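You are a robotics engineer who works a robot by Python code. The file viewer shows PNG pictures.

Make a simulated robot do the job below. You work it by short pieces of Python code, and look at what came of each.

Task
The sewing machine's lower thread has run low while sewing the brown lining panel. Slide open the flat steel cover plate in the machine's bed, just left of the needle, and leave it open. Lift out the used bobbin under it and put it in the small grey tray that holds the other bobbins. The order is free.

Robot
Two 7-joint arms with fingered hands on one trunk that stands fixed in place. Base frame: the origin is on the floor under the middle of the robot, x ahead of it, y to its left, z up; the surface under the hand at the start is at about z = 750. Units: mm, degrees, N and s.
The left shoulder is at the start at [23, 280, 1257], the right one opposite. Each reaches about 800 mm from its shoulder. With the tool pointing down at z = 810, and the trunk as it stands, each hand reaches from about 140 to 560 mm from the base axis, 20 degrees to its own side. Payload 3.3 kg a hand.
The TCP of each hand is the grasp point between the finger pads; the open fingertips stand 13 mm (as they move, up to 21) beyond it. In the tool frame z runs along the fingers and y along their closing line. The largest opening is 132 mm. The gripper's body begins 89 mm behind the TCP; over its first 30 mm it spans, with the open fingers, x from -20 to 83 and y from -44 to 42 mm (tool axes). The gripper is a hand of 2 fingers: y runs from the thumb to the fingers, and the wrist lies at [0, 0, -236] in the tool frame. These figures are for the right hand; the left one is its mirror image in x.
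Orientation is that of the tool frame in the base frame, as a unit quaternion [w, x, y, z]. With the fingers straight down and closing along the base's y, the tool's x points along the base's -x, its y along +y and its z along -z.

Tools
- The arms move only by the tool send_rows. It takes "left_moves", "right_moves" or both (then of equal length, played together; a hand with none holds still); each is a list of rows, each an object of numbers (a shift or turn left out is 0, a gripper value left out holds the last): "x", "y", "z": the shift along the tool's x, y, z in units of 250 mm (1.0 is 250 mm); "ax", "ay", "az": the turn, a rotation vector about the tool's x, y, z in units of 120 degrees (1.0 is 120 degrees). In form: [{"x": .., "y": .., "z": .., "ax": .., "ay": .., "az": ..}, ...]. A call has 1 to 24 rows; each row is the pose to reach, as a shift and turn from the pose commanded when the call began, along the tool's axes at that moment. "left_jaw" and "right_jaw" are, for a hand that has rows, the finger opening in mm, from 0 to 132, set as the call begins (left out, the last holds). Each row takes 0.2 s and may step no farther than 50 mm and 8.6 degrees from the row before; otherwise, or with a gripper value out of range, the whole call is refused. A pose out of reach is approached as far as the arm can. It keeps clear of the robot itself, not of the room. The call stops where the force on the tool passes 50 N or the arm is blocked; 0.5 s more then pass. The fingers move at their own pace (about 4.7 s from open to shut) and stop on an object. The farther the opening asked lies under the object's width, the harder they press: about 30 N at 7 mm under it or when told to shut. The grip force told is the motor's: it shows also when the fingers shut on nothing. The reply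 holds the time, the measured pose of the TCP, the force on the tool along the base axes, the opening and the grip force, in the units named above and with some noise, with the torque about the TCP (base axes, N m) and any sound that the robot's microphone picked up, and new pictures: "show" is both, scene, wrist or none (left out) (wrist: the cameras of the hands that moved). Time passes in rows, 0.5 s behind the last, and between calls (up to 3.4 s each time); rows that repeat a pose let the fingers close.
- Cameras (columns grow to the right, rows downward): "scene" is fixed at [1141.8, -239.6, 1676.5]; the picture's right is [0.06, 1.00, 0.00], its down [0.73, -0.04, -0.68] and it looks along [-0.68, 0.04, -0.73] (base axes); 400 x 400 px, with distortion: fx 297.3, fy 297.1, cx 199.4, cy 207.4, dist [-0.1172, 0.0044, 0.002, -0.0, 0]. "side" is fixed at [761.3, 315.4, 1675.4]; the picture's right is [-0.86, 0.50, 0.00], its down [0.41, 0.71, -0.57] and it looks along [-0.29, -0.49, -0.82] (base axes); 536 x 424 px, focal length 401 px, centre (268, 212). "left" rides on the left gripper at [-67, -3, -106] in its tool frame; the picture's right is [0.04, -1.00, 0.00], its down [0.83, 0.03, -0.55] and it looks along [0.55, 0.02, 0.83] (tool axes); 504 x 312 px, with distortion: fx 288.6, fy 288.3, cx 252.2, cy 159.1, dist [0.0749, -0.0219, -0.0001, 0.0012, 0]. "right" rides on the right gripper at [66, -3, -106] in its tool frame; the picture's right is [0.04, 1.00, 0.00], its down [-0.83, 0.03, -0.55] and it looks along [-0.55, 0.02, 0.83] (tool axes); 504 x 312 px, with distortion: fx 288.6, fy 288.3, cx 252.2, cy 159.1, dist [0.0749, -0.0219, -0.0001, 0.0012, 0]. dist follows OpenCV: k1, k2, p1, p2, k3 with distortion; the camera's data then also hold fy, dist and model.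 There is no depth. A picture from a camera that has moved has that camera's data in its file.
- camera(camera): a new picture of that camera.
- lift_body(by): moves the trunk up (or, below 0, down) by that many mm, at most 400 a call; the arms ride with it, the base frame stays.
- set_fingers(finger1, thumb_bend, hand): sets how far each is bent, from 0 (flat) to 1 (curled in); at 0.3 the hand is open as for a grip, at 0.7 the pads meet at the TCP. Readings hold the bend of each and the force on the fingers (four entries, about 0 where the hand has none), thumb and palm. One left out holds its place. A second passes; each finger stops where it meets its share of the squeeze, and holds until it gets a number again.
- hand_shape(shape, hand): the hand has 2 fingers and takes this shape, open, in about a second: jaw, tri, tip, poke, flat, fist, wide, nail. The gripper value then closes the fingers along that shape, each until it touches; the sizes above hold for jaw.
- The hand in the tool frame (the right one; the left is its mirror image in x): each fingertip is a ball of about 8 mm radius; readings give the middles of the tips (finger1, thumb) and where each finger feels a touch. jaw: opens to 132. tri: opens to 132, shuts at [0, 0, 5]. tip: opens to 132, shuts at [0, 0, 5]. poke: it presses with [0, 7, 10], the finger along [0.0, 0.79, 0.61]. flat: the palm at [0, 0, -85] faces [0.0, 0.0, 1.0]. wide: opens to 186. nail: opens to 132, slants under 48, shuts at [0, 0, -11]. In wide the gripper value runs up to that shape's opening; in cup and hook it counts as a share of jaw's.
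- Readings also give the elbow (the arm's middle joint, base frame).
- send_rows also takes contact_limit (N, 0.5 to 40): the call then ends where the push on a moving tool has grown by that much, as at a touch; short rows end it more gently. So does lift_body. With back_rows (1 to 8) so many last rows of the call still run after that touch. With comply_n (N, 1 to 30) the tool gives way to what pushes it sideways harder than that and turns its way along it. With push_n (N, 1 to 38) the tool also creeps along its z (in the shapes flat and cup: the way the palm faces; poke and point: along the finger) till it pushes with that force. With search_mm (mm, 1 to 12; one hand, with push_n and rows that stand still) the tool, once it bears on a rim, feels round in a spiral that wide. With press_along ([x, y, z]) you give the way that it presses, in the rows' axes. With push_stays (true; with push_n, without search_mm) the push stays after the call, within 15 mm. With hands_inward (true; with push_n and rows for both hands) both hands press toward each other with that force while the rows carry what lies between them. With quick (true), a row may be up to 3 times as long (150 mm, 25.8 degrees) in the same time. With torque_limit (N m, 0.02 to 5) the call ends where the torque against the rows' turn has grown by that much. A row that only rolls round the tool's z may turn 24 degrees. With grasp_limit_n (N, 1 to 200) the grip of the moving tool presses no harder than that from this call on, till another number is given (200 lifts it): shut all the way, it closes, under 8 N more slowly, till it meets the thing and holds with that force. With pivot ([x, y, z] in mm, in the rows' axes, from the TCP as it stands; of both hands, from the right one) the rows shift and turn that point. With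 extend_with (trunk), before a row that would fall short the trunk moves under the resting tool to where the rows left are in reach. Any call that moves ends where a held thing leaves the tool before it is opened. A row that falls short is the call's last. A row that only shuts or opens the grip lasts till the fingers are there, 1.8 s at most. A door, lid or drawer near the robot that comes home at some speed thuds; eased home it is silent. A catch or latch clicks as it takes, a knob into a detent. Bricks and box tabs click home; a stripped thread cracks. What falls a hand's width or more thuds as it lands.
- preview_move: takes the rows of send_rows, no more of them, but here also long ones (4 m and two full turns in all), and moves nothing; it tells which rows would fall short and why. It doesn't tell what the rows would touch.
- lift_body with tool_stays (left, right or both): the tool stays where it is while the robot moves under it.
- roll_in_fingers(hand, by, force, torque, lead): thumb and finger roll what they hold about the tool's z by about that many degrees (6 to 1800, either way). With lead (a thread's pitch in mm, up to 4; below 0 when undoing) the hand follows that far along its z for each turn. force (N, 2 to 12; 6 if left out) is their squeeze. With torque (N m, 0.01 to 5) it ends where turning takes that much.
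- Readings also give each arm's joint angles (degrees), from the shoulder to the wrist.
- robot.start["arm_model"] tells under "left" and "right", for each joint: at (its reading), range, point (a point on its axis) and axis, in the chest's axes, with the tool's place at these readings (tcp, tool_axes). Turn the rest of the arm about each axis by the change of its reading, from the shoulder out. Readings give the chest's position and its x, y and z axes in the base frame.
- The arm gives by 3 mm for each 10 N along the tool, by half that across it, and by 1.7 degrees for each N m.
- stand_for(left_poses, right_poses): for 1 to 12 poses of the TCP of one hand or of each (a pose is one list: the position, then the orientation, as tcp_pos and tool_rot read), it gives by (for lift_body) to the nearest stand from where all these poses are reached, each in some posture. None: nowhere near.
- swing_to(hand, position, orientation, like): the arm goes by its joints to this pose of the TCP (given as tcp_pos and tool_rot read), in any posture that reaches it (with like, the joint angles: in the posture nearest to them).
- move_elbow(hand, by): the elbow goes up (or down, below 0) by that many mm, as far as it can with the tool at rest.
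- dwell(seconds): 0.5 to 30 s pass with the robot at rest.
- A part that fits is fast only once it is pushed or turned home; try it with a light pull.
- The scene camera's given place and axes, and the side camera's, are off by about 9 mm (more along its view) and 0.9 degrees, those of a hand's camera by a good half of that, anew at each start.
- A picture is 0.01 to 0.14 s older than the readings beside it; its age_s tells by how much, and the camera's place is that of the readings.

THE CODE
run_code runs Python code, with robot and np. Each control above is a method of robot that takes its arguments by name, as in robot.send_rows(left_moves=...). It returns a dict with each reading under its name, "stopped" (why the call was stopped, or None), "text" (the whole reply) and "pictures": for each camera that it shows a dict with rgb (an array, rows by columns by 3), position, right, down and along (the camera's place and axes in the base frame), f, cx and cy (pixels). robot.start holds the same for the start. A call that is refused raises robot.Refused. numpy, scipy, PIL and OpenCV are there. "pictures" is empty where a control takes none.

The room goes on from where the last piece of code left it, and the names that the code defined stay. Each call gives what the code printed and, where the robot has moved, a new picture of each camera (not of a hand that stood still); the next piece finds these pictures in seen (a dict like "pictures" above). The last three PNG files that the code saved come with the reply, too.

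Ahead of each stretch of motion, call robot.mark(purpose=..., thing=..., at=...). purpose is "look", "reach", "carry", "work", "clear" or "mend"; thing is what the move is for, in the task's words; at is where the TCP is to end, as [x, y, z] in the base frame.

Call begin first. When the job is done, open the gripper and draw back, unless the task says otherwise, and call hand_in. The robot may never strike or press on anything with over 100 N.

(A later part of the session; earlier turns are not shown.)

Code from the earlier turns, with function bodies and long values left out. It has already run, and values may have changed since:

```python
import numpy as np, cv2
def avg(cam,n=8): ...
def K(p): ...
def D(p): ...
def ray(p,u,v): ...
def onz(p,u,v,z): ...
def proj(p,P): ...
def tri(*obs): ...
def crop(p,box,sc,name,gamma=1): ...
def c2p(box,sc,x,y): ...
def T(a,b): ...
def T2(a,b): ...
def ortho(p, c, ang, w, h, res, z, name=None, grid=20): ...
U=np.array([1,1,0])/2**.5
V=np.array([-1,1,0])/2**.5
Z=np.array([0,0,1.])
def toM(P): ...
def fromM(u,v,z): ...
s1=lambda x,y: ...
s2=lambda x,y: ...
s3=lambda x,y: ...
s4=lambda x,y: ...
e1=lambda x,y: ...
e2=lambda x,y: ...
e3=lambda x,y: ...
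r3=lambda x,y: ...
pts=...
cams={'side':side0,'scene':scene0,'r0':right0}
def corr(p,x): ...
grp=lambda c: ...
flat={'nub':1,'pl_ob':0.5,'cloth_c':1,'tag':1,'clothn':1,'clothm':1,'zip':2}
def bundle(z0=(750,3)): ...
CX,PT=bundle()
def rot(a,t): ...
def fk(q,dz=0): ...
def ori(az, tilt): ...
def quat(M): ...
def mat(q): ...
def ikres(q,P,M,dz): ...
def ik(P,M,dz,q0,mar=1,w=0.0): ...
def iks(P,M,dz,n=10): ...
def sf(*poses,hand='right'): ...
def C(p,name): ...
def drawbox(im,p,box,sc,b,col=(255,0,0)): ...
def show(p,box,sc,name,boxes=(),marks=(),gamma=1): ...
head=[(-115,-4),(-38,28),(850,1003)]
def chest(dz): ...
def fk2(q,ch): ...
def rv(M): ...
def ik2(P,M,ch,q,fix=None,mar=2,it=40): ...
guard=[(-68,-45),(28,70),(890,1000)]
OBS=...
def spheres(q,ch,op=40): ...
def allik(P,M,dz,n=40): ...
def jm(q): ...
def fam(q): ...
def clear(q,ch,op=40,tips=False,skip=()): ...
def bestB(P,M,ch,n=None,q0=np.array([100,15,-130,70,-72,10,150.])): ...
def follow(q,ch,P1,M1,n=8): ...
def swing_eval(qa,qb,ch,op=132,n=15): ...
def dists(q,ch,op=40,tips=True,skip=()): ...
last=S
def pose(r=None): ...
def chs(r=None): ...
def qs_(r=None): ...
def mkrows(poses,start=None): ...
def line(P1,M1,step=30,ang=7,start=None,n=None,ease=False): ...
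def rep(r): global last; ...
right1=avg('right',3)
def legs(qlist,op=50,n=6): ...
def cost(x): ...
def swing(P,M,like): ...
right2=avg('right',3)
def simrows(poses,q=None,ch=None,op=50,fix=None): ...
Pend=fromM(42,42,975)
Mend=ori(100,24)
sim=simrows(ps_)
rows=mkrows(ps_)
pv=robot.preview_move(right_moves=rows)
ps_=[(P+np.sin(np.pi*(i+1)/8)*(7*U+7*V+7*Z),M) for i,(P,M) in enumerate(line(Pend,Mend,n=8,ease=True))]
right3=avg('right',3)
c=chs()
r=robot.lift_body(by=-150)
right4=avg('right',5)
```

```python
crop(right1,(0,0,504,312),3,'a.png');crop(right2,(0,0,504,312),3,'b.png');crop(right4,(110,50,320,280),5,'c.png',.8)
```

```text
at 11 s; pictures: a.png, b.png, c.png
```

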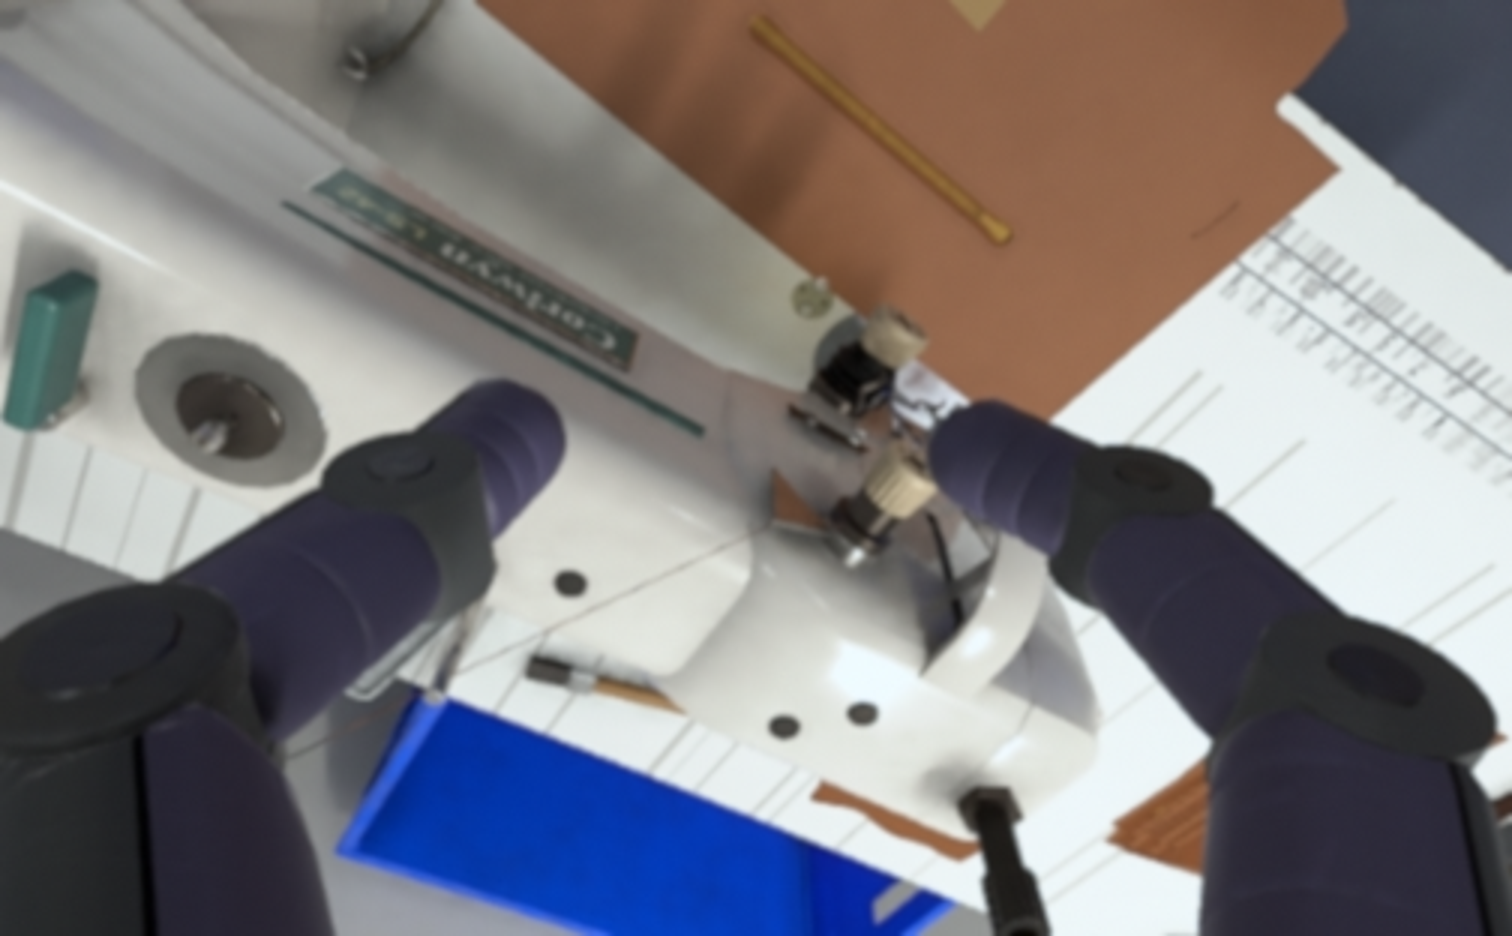

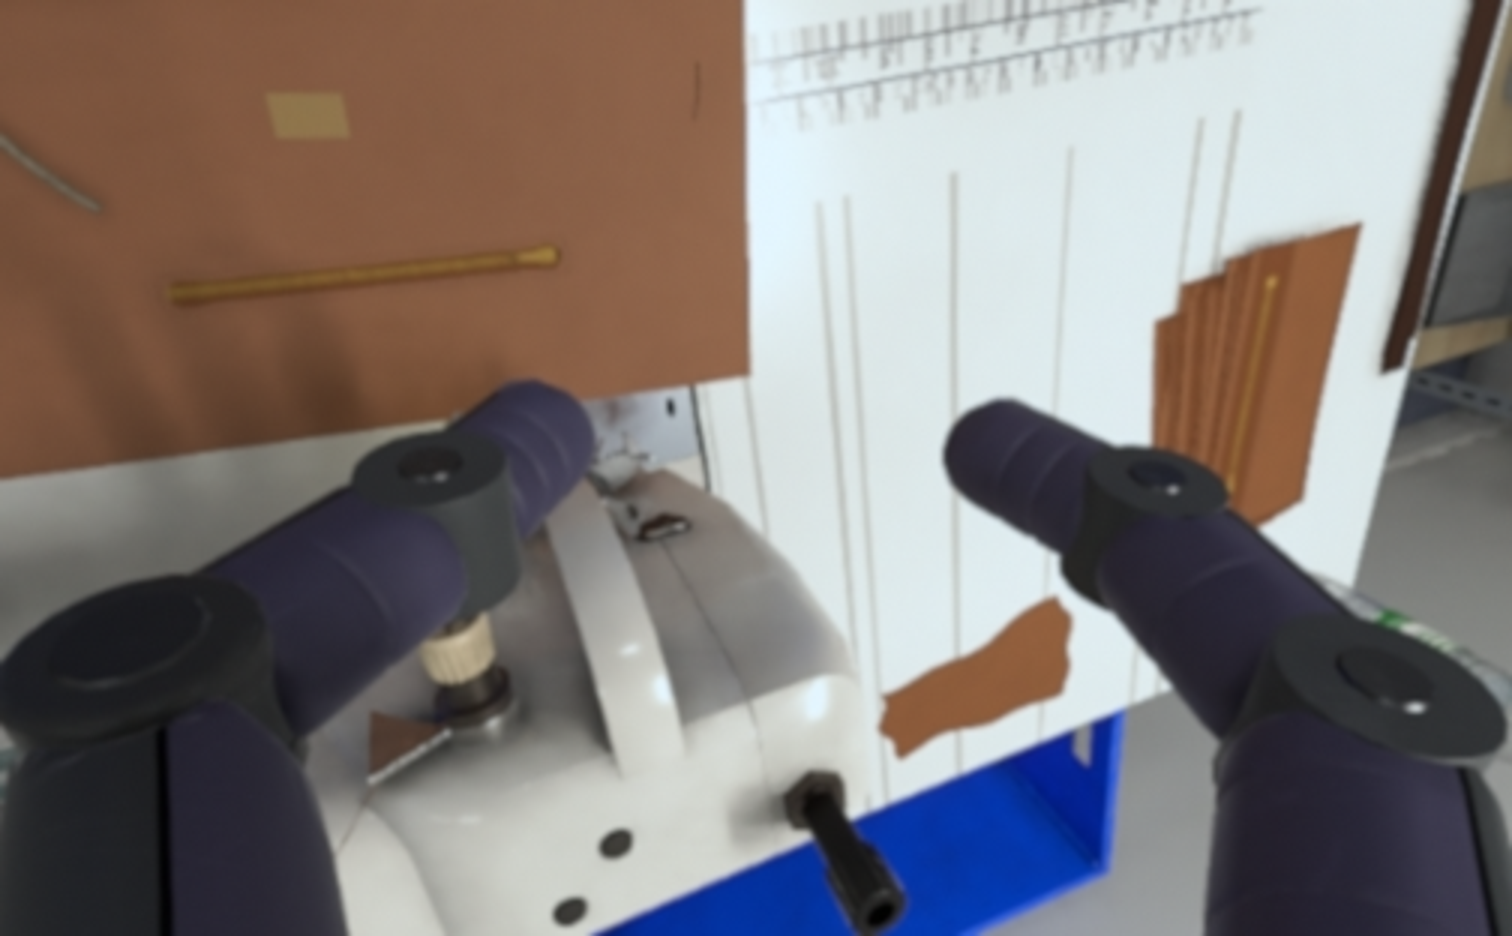

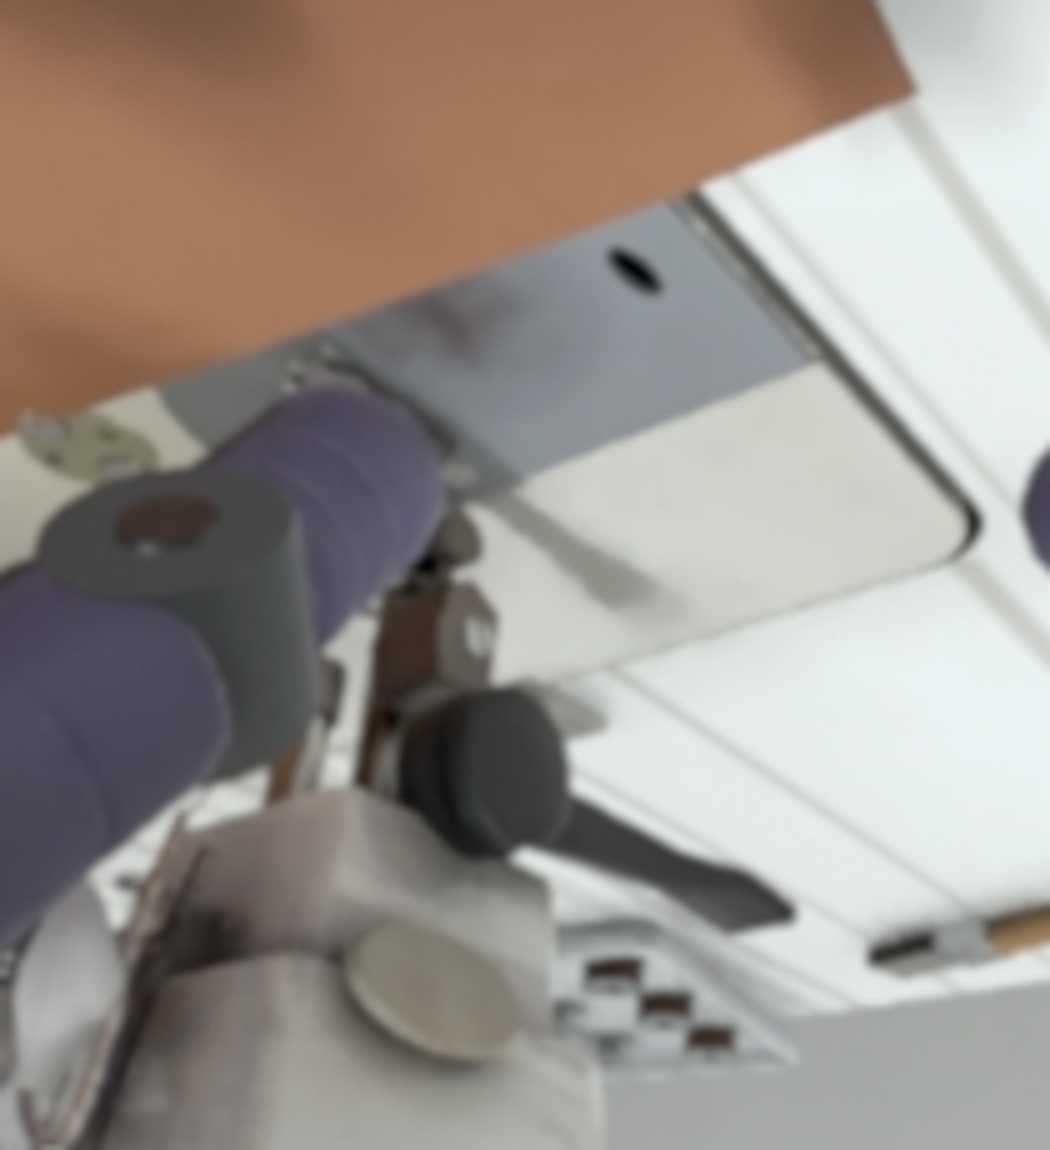

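```python
cams.update(r1=right1,r2=right2,r3=right3,r4=right4)
rr=lambda n,x,y:('r%d'%n,)+c2p((0,0),3,x,y); r45=lambda x,y:('r4',)+c2p((110,50),5,x,y)
add={'dot1':[rr(1,784,727),rr(2,570,911)],'dot2':[rr(1,862,713),rr(2,616,843),rr(3,365,809)],'dot3':[rr(1,570,582)],'pin_top':[rr(1,435,695)],
'zip':[rr(1,997,231),rr(2,543,257),rr(4,218,122)],'tag':[rr(2,308,116)],'clothm':[rr(1,1340,169)],'clothn':[rr(1,1276,104)],
'nub':[rr(2,671,406),r45(635,271)],'cloth_c':[rr(2,749,375),r45(918,92)],'pl_ob':[r45(812,364)],'screw1':[rr(3,672,630)],'screw2':[rr(3,715,419)],
'brush':[rr(3,1070,384),rr(4,1141,660)],'lever_end':[rr(3,782,299)],
'lab1':[rr(0,843,441),rr(1,703,432)],'lab2':[rr(0,454,48),rr(1,284,203)],'ln1':[rr(0,1212,476),rr(1,1200,373),rr(2,819,202)],
'pl_ib':[rr(3,672,110),r45(522,483),s1(505,575)],'hub':[rr(3,672,170),r45(510,770)],'disc':[rr(3,665,222),r45(433,993),s1(583,382)],
'hc_lo':[rr(3,608,135),r45(352,790)],'hc_mid':[rr(3,596,175),r45(290,955)],'hc_top':[rr(2,835,672),rr(3,530,706)]}
for k,v in add.items(): pts[k]=pts.get(k,[])+v
flat.update(ln1=0,pl_ib=1,pl_ob=1)
CX,PT=bundle()
for n,P in PT.items(): print(n,P.round(1),toM(P),[round(float(np.linalg.norm(proj(C(cams[c],c),P)[0]-[u,v])),1) for c,u,v in pts[n]])
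```

```text
[[ -0.32  -1.77 -16.12  -0.3   -0.2    0.41]
 [ -2.9   -5.37   2.38  -0.01  -0.43   0.54]
 [ -0.68  -3.54   1.18  -0.1   -0.16   0.23]] 750.581850101746 rms 0.764561179409263
nub [ 453.6 -319.4  751.4] [  6.6   8.5 751.4] [0.2, 0.4, 0.4, 0.3]
pl_ob [ 483.1 -332.5  751.9] [ 18.1 -21.7 751.9] [0.4, 0.2, 0.4]
cloth_c [ 482.5 -281.6  751.2] [ 53.7  14.8 751.2] [0.6, 0.2, 1.6, 0.6]
lever_end [ 488.5 -395.1  818. ] [-22.3 -69.7 818. ] [0.2, 0.1, 0.1]
lever_hub [ 442.3 -346.6  820.8] [-20.8  -2.8 820.8] [0.3, 0.4]
dot1 [ 392.9 -406.6 1001.4] [ -98.1  -10.2 1001.4] [0.2, 0.1, 0.4, 1.0, 0.3]
dot2 [ 391.5 -383.9 1001.8] [ -83.1    6.8 1001.8] [0.4, 0.4, 1.1, 0.7, 0.4, 1.2]
dot3 [ 338.4 -452.2  990.1] [-168.8   -4.   990.1] [0.3, 0.0, 0.6, 1.0]
dot4 [ 305.8 -470.3  990.4] [-204.7    6.3  990.4] [0.1, 0.1, 0.0]
pin_top [ 327.5 -470.4 1034.4] [-189.4   -9.1 1034.4] [0.3, 0.4, 0.5, 1.5]
pin_base [ 326.7 -470.8  990.4] [-190.3   -8.8  990.4] [0.2, 0.1, 0.1]
winder [ 272.1 -509.8  990.1] [-256.5    2.2  990.1] [0.4, 0.6, 0.1]
oil [ 190.4 -592.5  997.3] [-372.7    1.5  997.3] [0.0, 0.0]
knob_top [ 438.6 -353.2 1040.8] [ -28.    -4.8 1040.8] [0.1, 0.1]
green [ 235.2 -512.7 1004.6] [-284.7   26.3 1004.6] [1.4, 0.2]
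tens_up [ 335.6 -361.6  974.2] [-106.7   62.1  974.2] [0.1, 0.6, 0.2]
tens_lo [ 345.6 -351.5  868.2] [-92.5  62.1 868.2] [0.2, 0.1]
zip [ 358.6 -289.   752.5] [-39.2  97.2 752.5] [0.7, 0.2, 0.3, 1.0, 0.5, 0.1]
tag [ 257.  -293.1  751.5] [-113.9  166.1  751.5] [0.1, 0.0, 0.2, 0.2]
bobA [ 495.4 -635.8  759.7] [-187.7 -244.8  759.7] [0.2, 0.2, 0.1]
bobB [ 460.6 -654.5  760.9] [-225.5 -233.5  760.9] [0.2, 0.1, 0.2]
bobC [ 520.1 -674.4  760.5] [-197.5 -289.5  760.5] [0.1, 0.4, 0.3]
bobD [ 484.9 -693.1  761.4] [-235.6 -277.9  761.4] [0.1, 0.1]
bobE [ 543.7 -711.9  761.6] [-207.3 -332.7  761.6] [0.1, 0.1]
bobF [ 509.  -731.4  761.6] [-245.6 -322.   761.6] [0.0, 0.0]
tr1 [ 499.  -600.   752.5] [-159.8 -222.   752.5] [0.3, 0.3]
tr2 [ 429.2 -643.2  757.8] [-239.7 -203.3  757.8] [0.0, 0.0]
tr3 [ 503.7 -769.6  757.8] [-276.4 -345.3  757.8] [0.3, 0.3]
tr4 [ 580.1 -720.6  761.9] [-187.7 -364.6  761.9] [0.3, 0.3]
brush [ 663.2 -485.2  758. ] [  37.4 -256.9  758. ] [0.3, 0.3, 1.5, 0.5, 1.7]
screw1 [ 450.6 -333.9  974.8] [ -5.9   0.3 974.8] [0.2, 0.3, 0.2]
screw2 [ 459.5 -349.   909.5] [-10.2 -16.6 909.5] [0.1, 0.4, 0.1]
clothn [ 332.7 -167.6  751.5] [ 28.3 201.3 751.5] [0.1, 0.3, 0.8, 0.6]
clothm [ 367.1 -138.7  751.8] [ 73.2 197.4 751.8] [0.6, 1.0, 0.4, 1.2]
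thumb [ 279.1 -506.9 1027. ] [-249.4   -0.7 1027. ] [0.4, 0.3]
fing [ 279.8 -357.3 1027.4] [-143.2  104.6 1027.4] [0.3, 0.1]
lab1 [ 323.2 -413.1  952. ] [-152.    34.4  952. ] [0.1, 0.1]
lab2 [ 239.8 -496.1  948.9] [-269.7   34.7  948.9] [0.2, 0.3]
ln1 [ 459.  -191.3  750.7] [100.9  95.2 750.7] [0.2, 0.8, 0.6]
pl_ib [ 442.6 -374.4  751.8] [-40.2 -22.6 751.8] [0.7, 0.6, 0.4]
hub [ 443.8 -349.9  815.2] [-22.   -6.2 815.2] [1.3, 0.6]
disc [ 437.7 -342.9  846.7] [-21.3   3.1 846.7] [4.6, 0.6, 1.5]
hc_lo [ 424.9 -332.6  826.7] [-23.1  19.4 826.7] [2.3, 0.6]
hc_mid [ 421.6 -330.8  846.7] [-24.2  23.  846.7] [0.1, 0.1]
hc_top [ 425.3 -322.7  995.3] [-15.8  26.1 995.3] [2.3, 0.7]
at 11 s; pictures: none, as the robot has not moved
```

```python
OBS.pop('head');OBS.update(head_lo=[(-100,-20),(-28,27),(825,870)],head_mid=[(-115,-12),(-35,31),(870,905)],head_up=[(-115,-5),(-38,32),(905,1003)],lever=[(-35,-19),(-72,6),(805,830)],foot=[(-65,-40),(-15,20),(752,825)])
OL=np.array([[b[i][0] for i in range(3)] for b in OBS.values()]);OH=np.array([[b[i][1] for i in range(3)] for b in OBS.values()])
Ms=ori(97,25)
Pc=fromM(2,-2,764.2)
ap=line(Pc+7*Z,Ms,n=8,ease=True)
path=ap+[(Pc,Ms)]+[(Pc+U*d,Ms) for d in (20,40,50,60,66)]
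for s_ in simrows(path,op=0): print(s_)
print([clear(s_[2],chs(),0,skip=('finger',)) for s_ in simrows(path,op=0)])
pv=robot.preview_move(right_moves=mkrows(path));print(pv['text'])
if pv['text'].startswith('every row'):
    robot.mark(purpose='reach',thing='steel cover plate',at=[float(v) for v in Pc])
    rep(robot.send_rows(right_moves=mkrows(ap),right_jaw=0))
    right5=avg('right',4)
    P,M=pose()
    show(C(right5,'r'),(102,60,402,260),4,'a.png',[],[PT['nub'],PT['pl_ob'],PT['pl_ib'],PT['cloth_c']]+[P+M@np.array(t) for t in last['right_fingertips']])
```

```text
((38, 'finger', 'head_mid'), np.float64(0.2), array([ 111.,    8., -125.,   82.,  -82.,    9.,  149.]))
((35, 'finger', 'head_mid'), np.float64(0.1), array([ 110.,    9., -125.,   82.,  -81.,    8.,  149.]))
((28, 'finger', 'head_lo'), np.float64(0.2), array([ 109.,   10., -126.,   82.,  -81.,    8.,  149.]))
((19, 'finger', 'head_lo'), np.float64(0.0), array([ 108.,   11., -127.,   82.,  -80.,    7.,  148.]))
((12, 'finger', 'head_lo'), np.float64(0.0), array([ 107.,   12., -128.,   81.,  -79.,    6.,  148.]))
((10, 'finger', 'head_lo'), np.float64(0.2), array([ 106.,   13., -129.,   81.,  -78.,    5.,  147.]))
((4, 'finger', 'head_lo'), np.float64(0.1), array([ 106.,   13., -129.,   80.,  -77.,    4.,  147.]))
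((-1, 'finger', 'head_lo'), np.float64(0.1), array([ 105.,   14., -130.,   80.,  -77.,    4.,  146.]))
((-1, 'tip', 'table'), np.float64(0.1), array([ 104.,   13., -130.,   79.,  -76.,    4.,  146.]))
((-1, 'tip', 'table'), np.float64(0.0), array([ 103.,    9., -130.,   72.,  -76.,    6.,  144.]))
((-1, 'tip', 'table'), np.float64(0.0), array([ 102.,    5., -131.,   65.,  -76.,    9.,  141.]))
((-1, 'tip', 'table'), np.float64(0.0), array([ 101.,    3., -132.,   60.,  -76.,   11.,  139.]))
((-1, 'tip', 'table'), np.float64(0.0), array([ 100.,   -0., -133.,   55.,  -76.,   13.,  137.]))
((-1, 'tip', 'table'), np.float64(0.0), array([  99.,   -2., -134.,   52.,  -76.,   15.,  136.]))
[(49, 'body', 'head_up'), (45, 'body', 'head_up'), (34, 'body', 'head_up'), (25, 'body', 'head_up'), (17, 'body', 'head_up'), (11, 'body', 'head_mid'), (12, 'body', 'head_mid'), (0, 'body', 'head_mid'), (7, 'body', 'head_mid'), (28, 'body', 'head_mid'), (45, 'body', 'head_mid'), (51, 'body', 'head_mid'), (63, 'body', 'head_mid'), (64, 'cam', 'table')]
every row is in reach
right fingertips at the last pose, as now bent (base frame): [[537.0, -280.0, 759.0], [471.0, -288.0, 760.0]]
t 14.0 stopped None tcp [ 457.5 -328.5  770.2] M [  2.8  -0.7 770.2] az 97.6 tilt 24.9 yz -0.5
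  F [-0.1, 0.0, -0.3] T [-0.04, 0.0, 0.0] w 0.0 gf 3.0 ff [0.0, 0.0, 0.0, 0.0, 0.0, 0.0] tips [[0.0, 4.8, 6.3], [-0.3, -7.2, 5.0]]
  q [ 107.1   12.6 -132.8   81.7  -74.2    6.3  148.1] chest [17.6, 0.1, 1107.1] [0.9981, 0.0, -0.0622] clear (6, 'body', 'head_mid') fkerr [-1.6  1.   4.3]
at 14 s; pictures: scene, right, side, a.png
```

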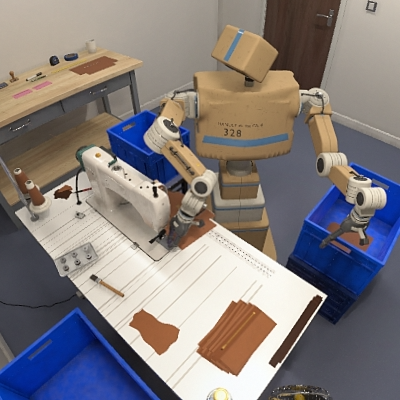

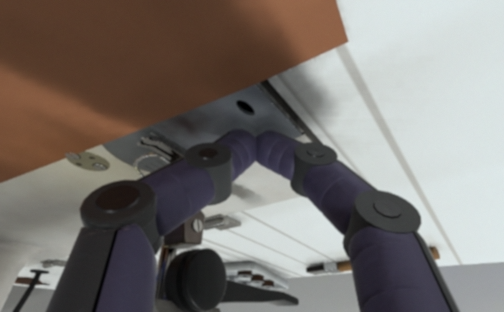

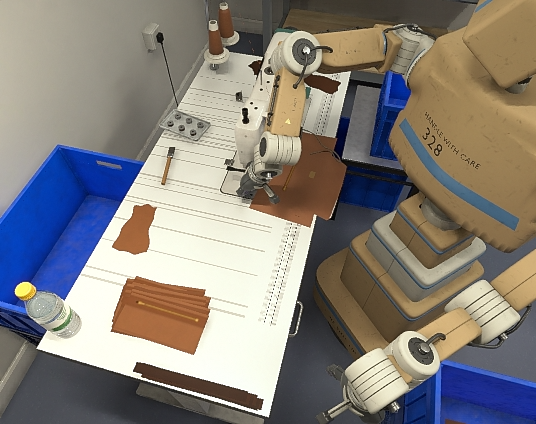

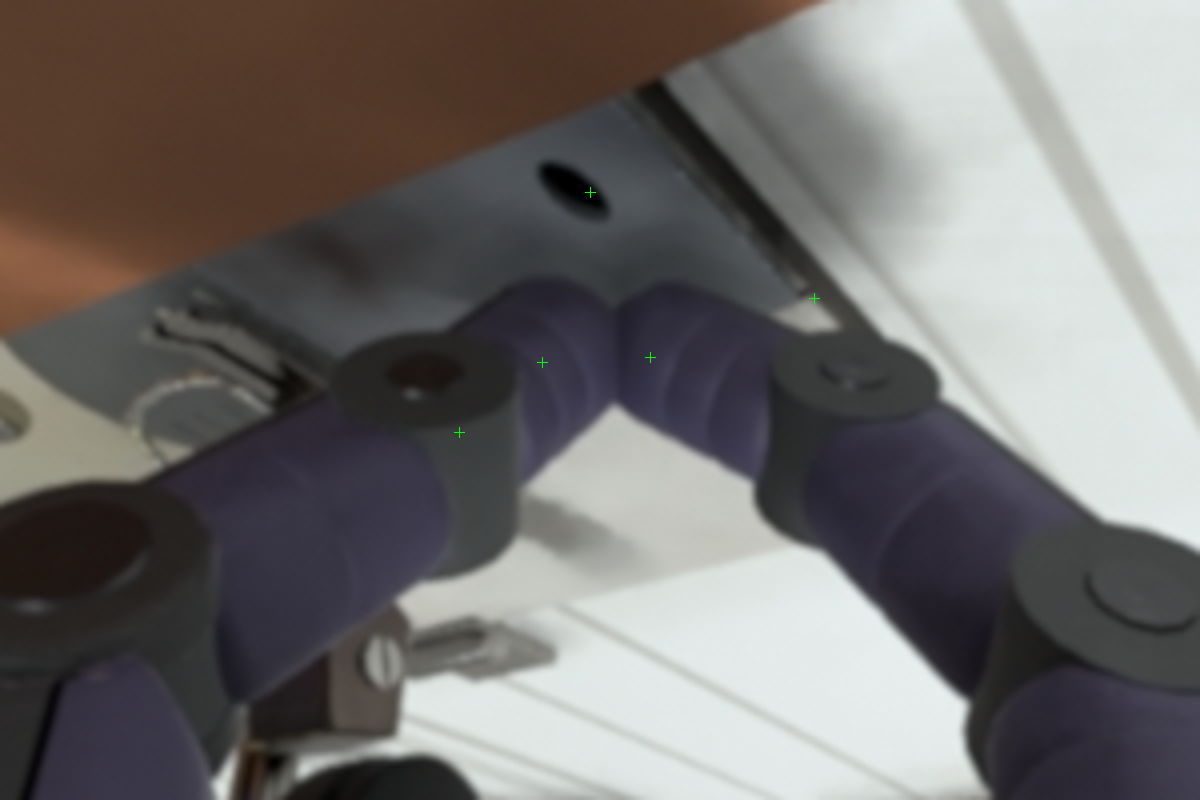

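```python
P,M=pose()
r=robot.send_rows(right_moves=mkrows(line(P-11*Z+2*U-1*V,M,n=5)),contact_limit=3);rep(r);print([l for l in r['text'].split('\n') if not l.startswith('left')])
```

```text
t 15.2 stopped stopped in row 4 (right hand): the force on the tool changed by as much as was asked; the commanded pose now lies on the row's line, as far along as the tool got tcp [ 459.8 -328.1  767.5] M [  4.7  -2.1 767.5] az 97.6 tilt 24.9 yz -0.5
  F [0.0, -0.6, 0.0] T [-0.05, -0.02, 0.01] w 0.0 gf 29.9 ff [0.0, 0.1, 0.0, 0.0, 0.1, 0.1] tips [[0.2, 3.3, 3.6], [-0.5, -6.1, 3.0]]
  q [ 106.5   12.4 -132.8   81.2  -74.1    6.1  147.9] chest [17.6, -0.0, 1107.1] [0.9981, 0.0, -0.0623] clear (6, 'body', 'head_mid') fkerr [-4.1  1.   3.4]
['t: 15.2', 'right_tcp_pos: [459.8, -328.1, 767.5]', 'right_tool_rot: [0.159, 0.644, 0.734, -0.145]', 'right_wrist_force: [0.0, -0.6, 0.0]', 'right_torque: [-0.05, -0.02, 0.01]', 'right_grip_width: 0.0', 'right_gripper_force: 29.9', 'right_shape: jaw', 'right_bend: [0.72, 0.71]', 'right_finger forces: [0.0, 0.1, 0.0, 0.0, 0.1, 0.1]', 'right_fingertips: [[0.2, 3.3, 3.6], [-0.5, -6.1, 3.0]]', 'right_joint angles: [106.5, 12.4, -132.8, 81.2, -74.1, 6.1, 147.9]', 'right_elbow: [315.9, -322.1, 1153.6]', "right joints allow a turn about the tool's z of: [30.0, -320.0]", 'trunk travel left (down, up): [-388.0, 373.0]', 'chest position: [17.6, -0.0, 1107.1]', 'chest axes: [[0.9981, 0.0, -0.0623], [0.0, 1.0, 0.0001], [0.0623, -0.0001, 0.9981]]', "stopped in row 4 (right hand): the force on the tool changed by as much as was asked; the commanded pose now lies on the row's line, as far along as the tool got"]
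at 15 s; pictures: scene, right, side
```

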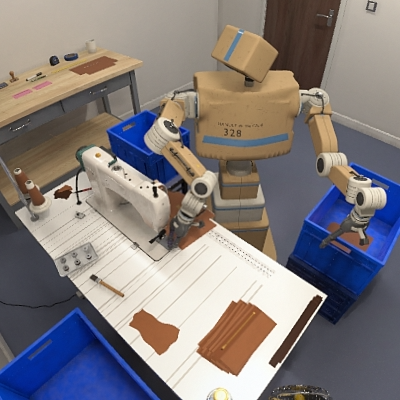

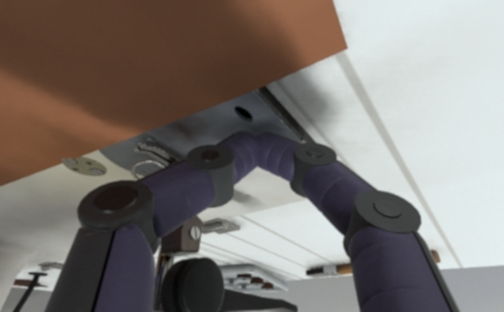

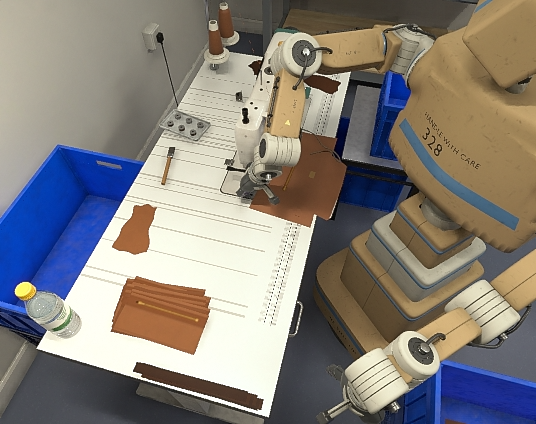

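```python
P,M=pose()
dn=[float(v) for v in M.T@(-Z)]
robot.mark(purpose='work',thing='steel cover plate',at=[float(v) for v in P+50*U-5*Z])
path=[(P,M)]*4+line(P+50*U,M,n=14,ease=True)
r=robot.send_rows(right_moves=mkrows(path),push_n=7,press_along=dn);rep(r);print([l for l in r['text'].split('\n') if not l.startswith('left')][8:])
right6=avg('right',4)
crop(right6,(0,0,504,312),3,'a.png',.8)
ortho(C(right6,'r'),(455,-330),45,200,200,.2,751.7,'b.png',20);
```

```text
t 19.3 stopped None tcp [ 493.7 -293.1  766.2] M [ 53.5  -1.3 766.2] az 97.6 tilt 25.0 yz -0.2
  F [-0.8, -1.0, 8.8] T [-0.02, 0.04, 0.01] w 0.0 gf 5.2 ff [0.0, 0.1, 0.0, 0.0, 0.0, 0.0] tips [[0.7, 3.5, 4.4], [0.4, -8.6, 4.2]]
  q [ 102.6    1.9 -134.5   61.8  -74.9   13.2  140.4] chest [17.8, 0.3, 1105.6] [0.9981, 0.0, -0.0615] clear (52, 'body', 'head_mid') fkerr [-1.1 -0.1  3.5]
['right_bend: [0.71, 0.7]', 'right_finger forces: [0.0, 0.1, 0.0, 0.0, 0.0, 0.0]', 'right_fingertips: [[0.7, 3.5, 4.4], [0.4, -8.6, 4.2]]', 'right_joint angles: [102.6, 1.9, -134.5, 61.8, -74.9, 13.2, 140.4]', 'right_elbow: [322.1, -272.0, 1134.0]', "right joints allow a turn about the tool's z of: [40.0, -320.0]", 'trunk travel left (down, up): [-388.0, 373.0]', 'chest position: [17.8, 0.3, 1105.6]', 'chest axes: [[0.9981, 0.0, -0.0615], [0.0, 1.0, -0.0007], [0.0615, 0.0007, 0.9981]]']
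at 19 s; pictures: scene, right, side, a.png, b.png
```

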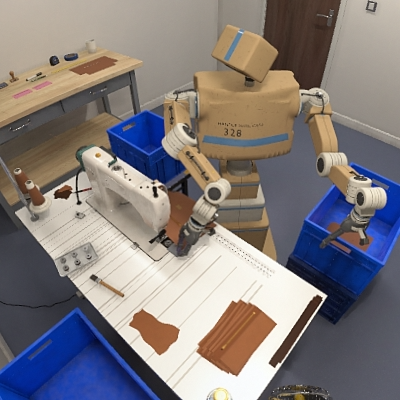

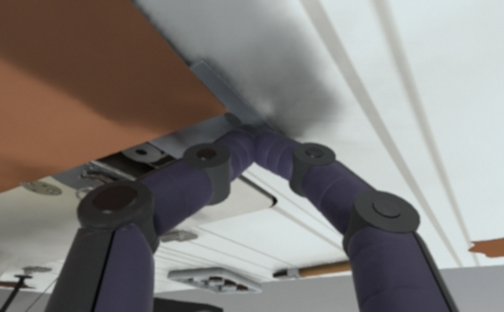

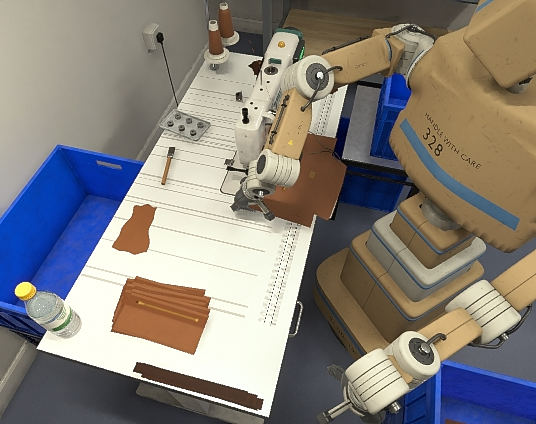

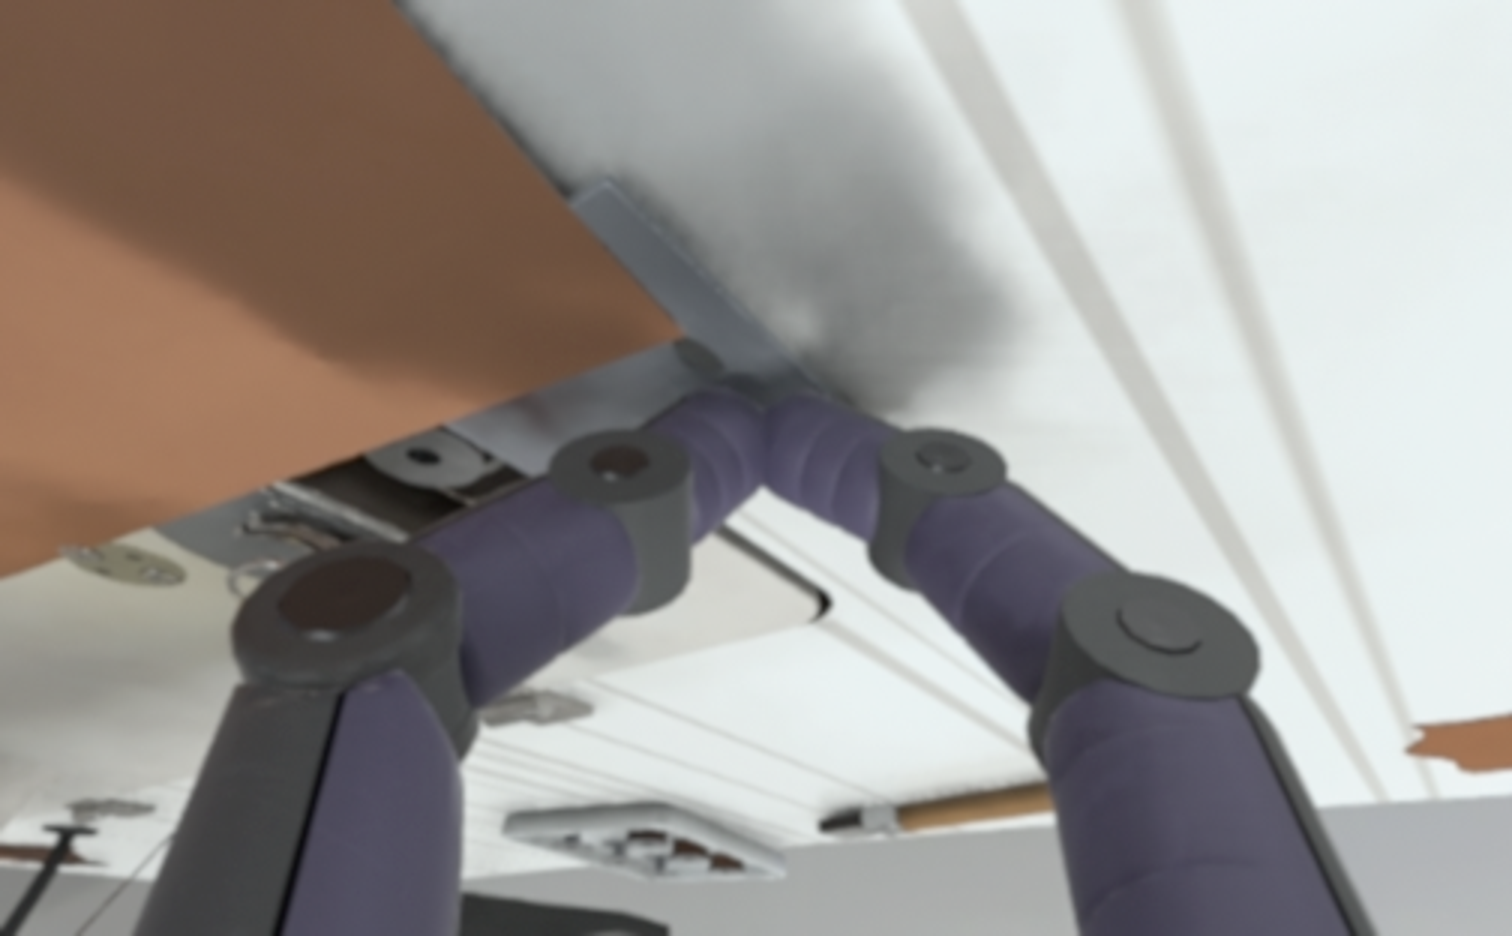

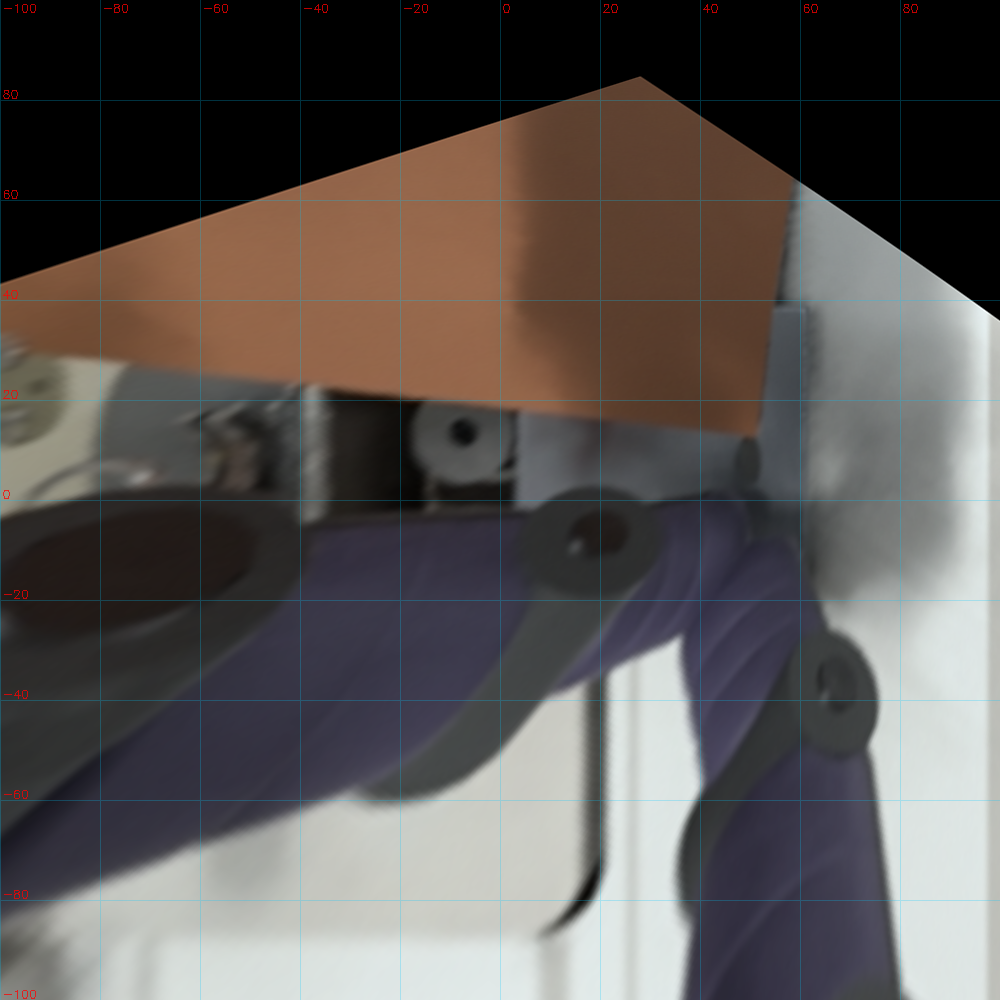

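```python
P,M=pose()
path=line(P+19*U,M,n=8)
rows=mkrows(path);print(robot.preview_move(right_moves=rows)['text'])
robot.mark(purpose='work',thing='steel cover plate',at=[float(v) for v in P+19*U])
r=robot.send_rows(right_moves=rows,contact_limit=4.5);rep(r)
right7=avg('right',5);scene7=avg('scene',8);side7=avg('side',8)
crop(right7,(50,50,330,230),5,'a.png',.7)
ortho(C(right7,'r'),(455,-330),45,200,200,.2,751.7,'b.png',20);
crop(scene7,(120,195,210,285),11,'c.png',.8)
```

```text
every row is in reach
right fingertips at the last pose, as now bent (base frame): [[512.0, -282.0, 759.0], [500.0, -283.0, 760.0]]
t 21.0 stopped stopped in row 6 (right hand): the force on the tool changed by as much as was asked; the commanded pose now lies on the row's line, as far along as the tool got tcp [ 501.1 -288.9  765.2] M [ 61.7  -3.5 765.2] az 97.8 tilt 25.1 yz -0.7
  F [-0.7, -0.4, 4.2] T [-0.03, 0.02, 0.01] w 0.0 gf 8.6 ff [0.0, 0.0, 0.1, 0.0, 0.0, 0.0] tips [[0.7, 3.5, 4.4], [0.4, -8.6, 4.2]]
  q [ 101.7   -0.4 -135.4   57.4  -75.3   15.1  138.5] chest [18.2, 0.9, 1106.2] [0.9981, 0.0001, -0.062] clear (61, 'body', 'head_up') fkerr [-2.7  2.2  5.2]
at 21 s; pictures: scene, right, side, a.png, b.png, c.png
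```

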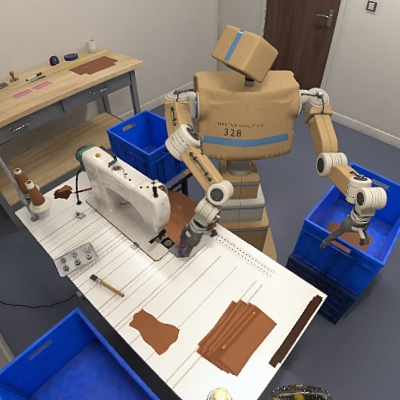

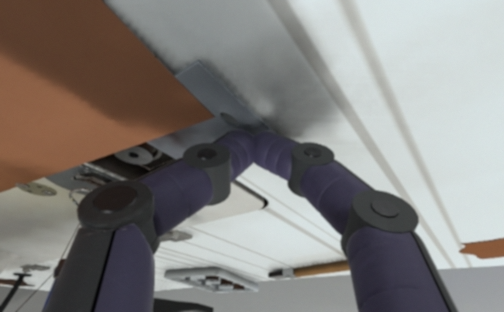

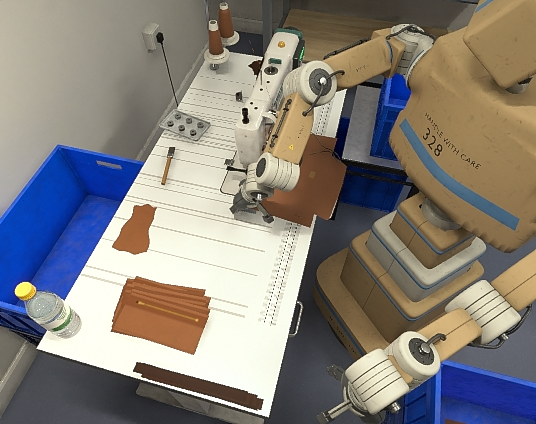

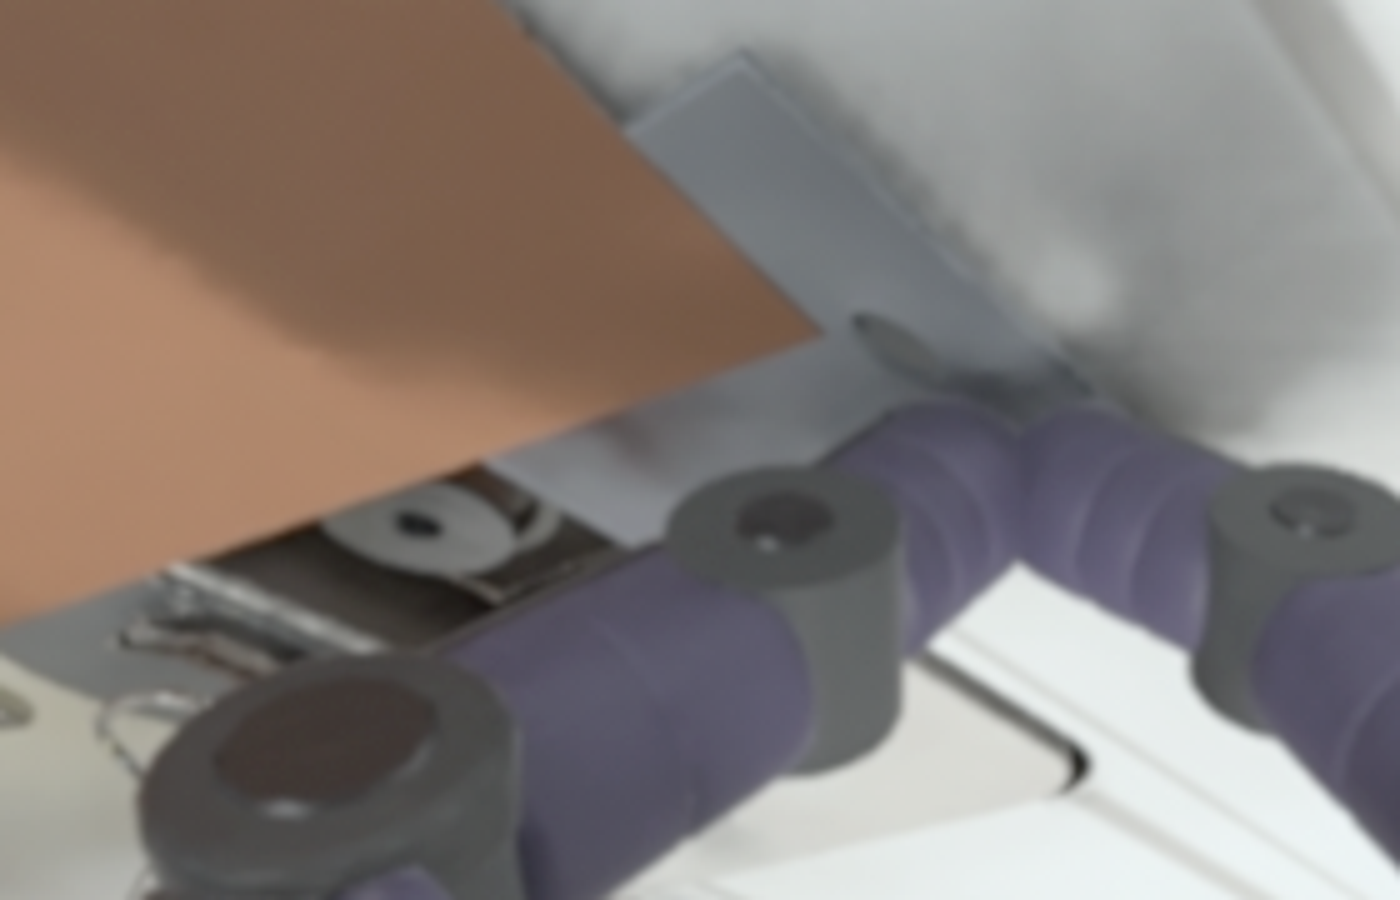

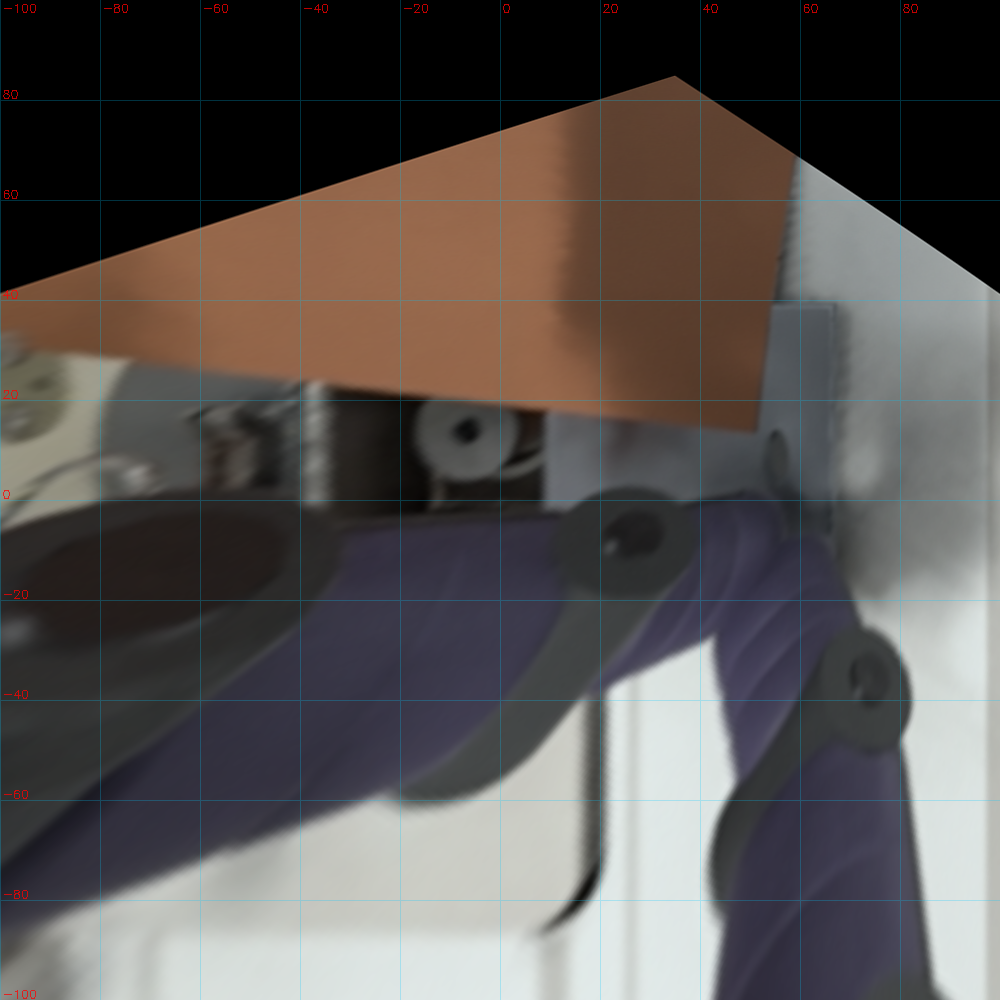

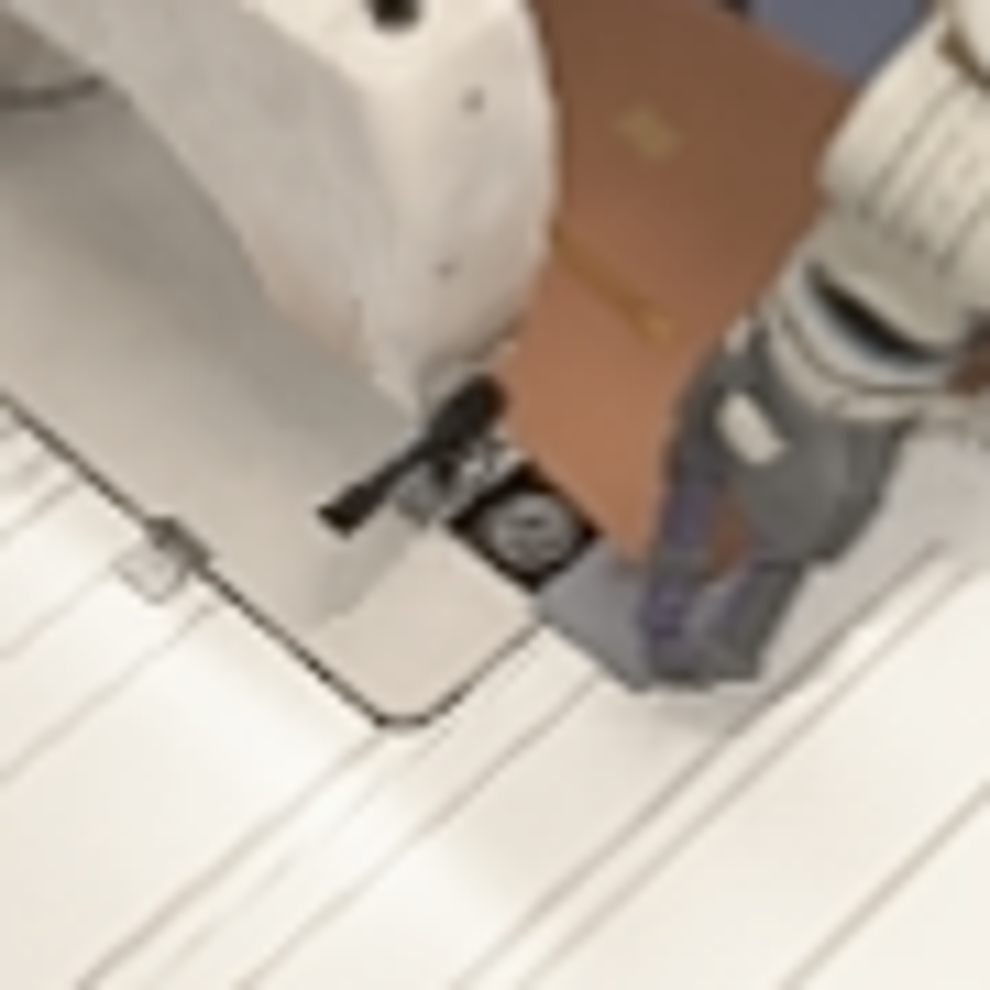

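```python
P,M=pose();dn=[float(v) for v in M.T@(-Z)]
r=robot.send_rows(right_moves=mkrows([(P,M)]+line(P+8*U,M,n=5)),push_n=8,press_along=dn);rep(r)
right8=avg('right',5);scene8=avg('scene',12)
crop(right8,(50,50,330,230),5,'a.png',.7)
ortho(C(right8,'r'),(455,-330),45,200,200,.2,751.7,'b.png',20);
ortho(C(scene8,'scene'),(455,-330),45,200,200,.2,751.7,'c.png',20);
```

```text
t 22.7 stopped None tcp [ 505.8 -283.4  765.8] M [ 68.9  -3.  765.8] az 97.5 tilt 24.9 yz -0.3
  F [-0.9, -0.4, 8.0] T [-0.03, 0.12, 0.0] w 0.0 gf 13.9 ff [0.0, 0.0, 0.0, 0.0, 0.1, 0.1] tips [[0.7, 3.5, 4.4], [0.2, -7.6, 3.7]]
  q [ 101.    -1.7 -135.9   54.5  -75.1   16.   137.5] chest [17.8, 1.0, 1106.3] [0.9981, 0.0, -0.0617] clear (66, 'body', 'head_up') fkerr [-2.2  1.2  4.2]
at 23 s; pictures: scene, right, side, a.png, b.png, c.png
```

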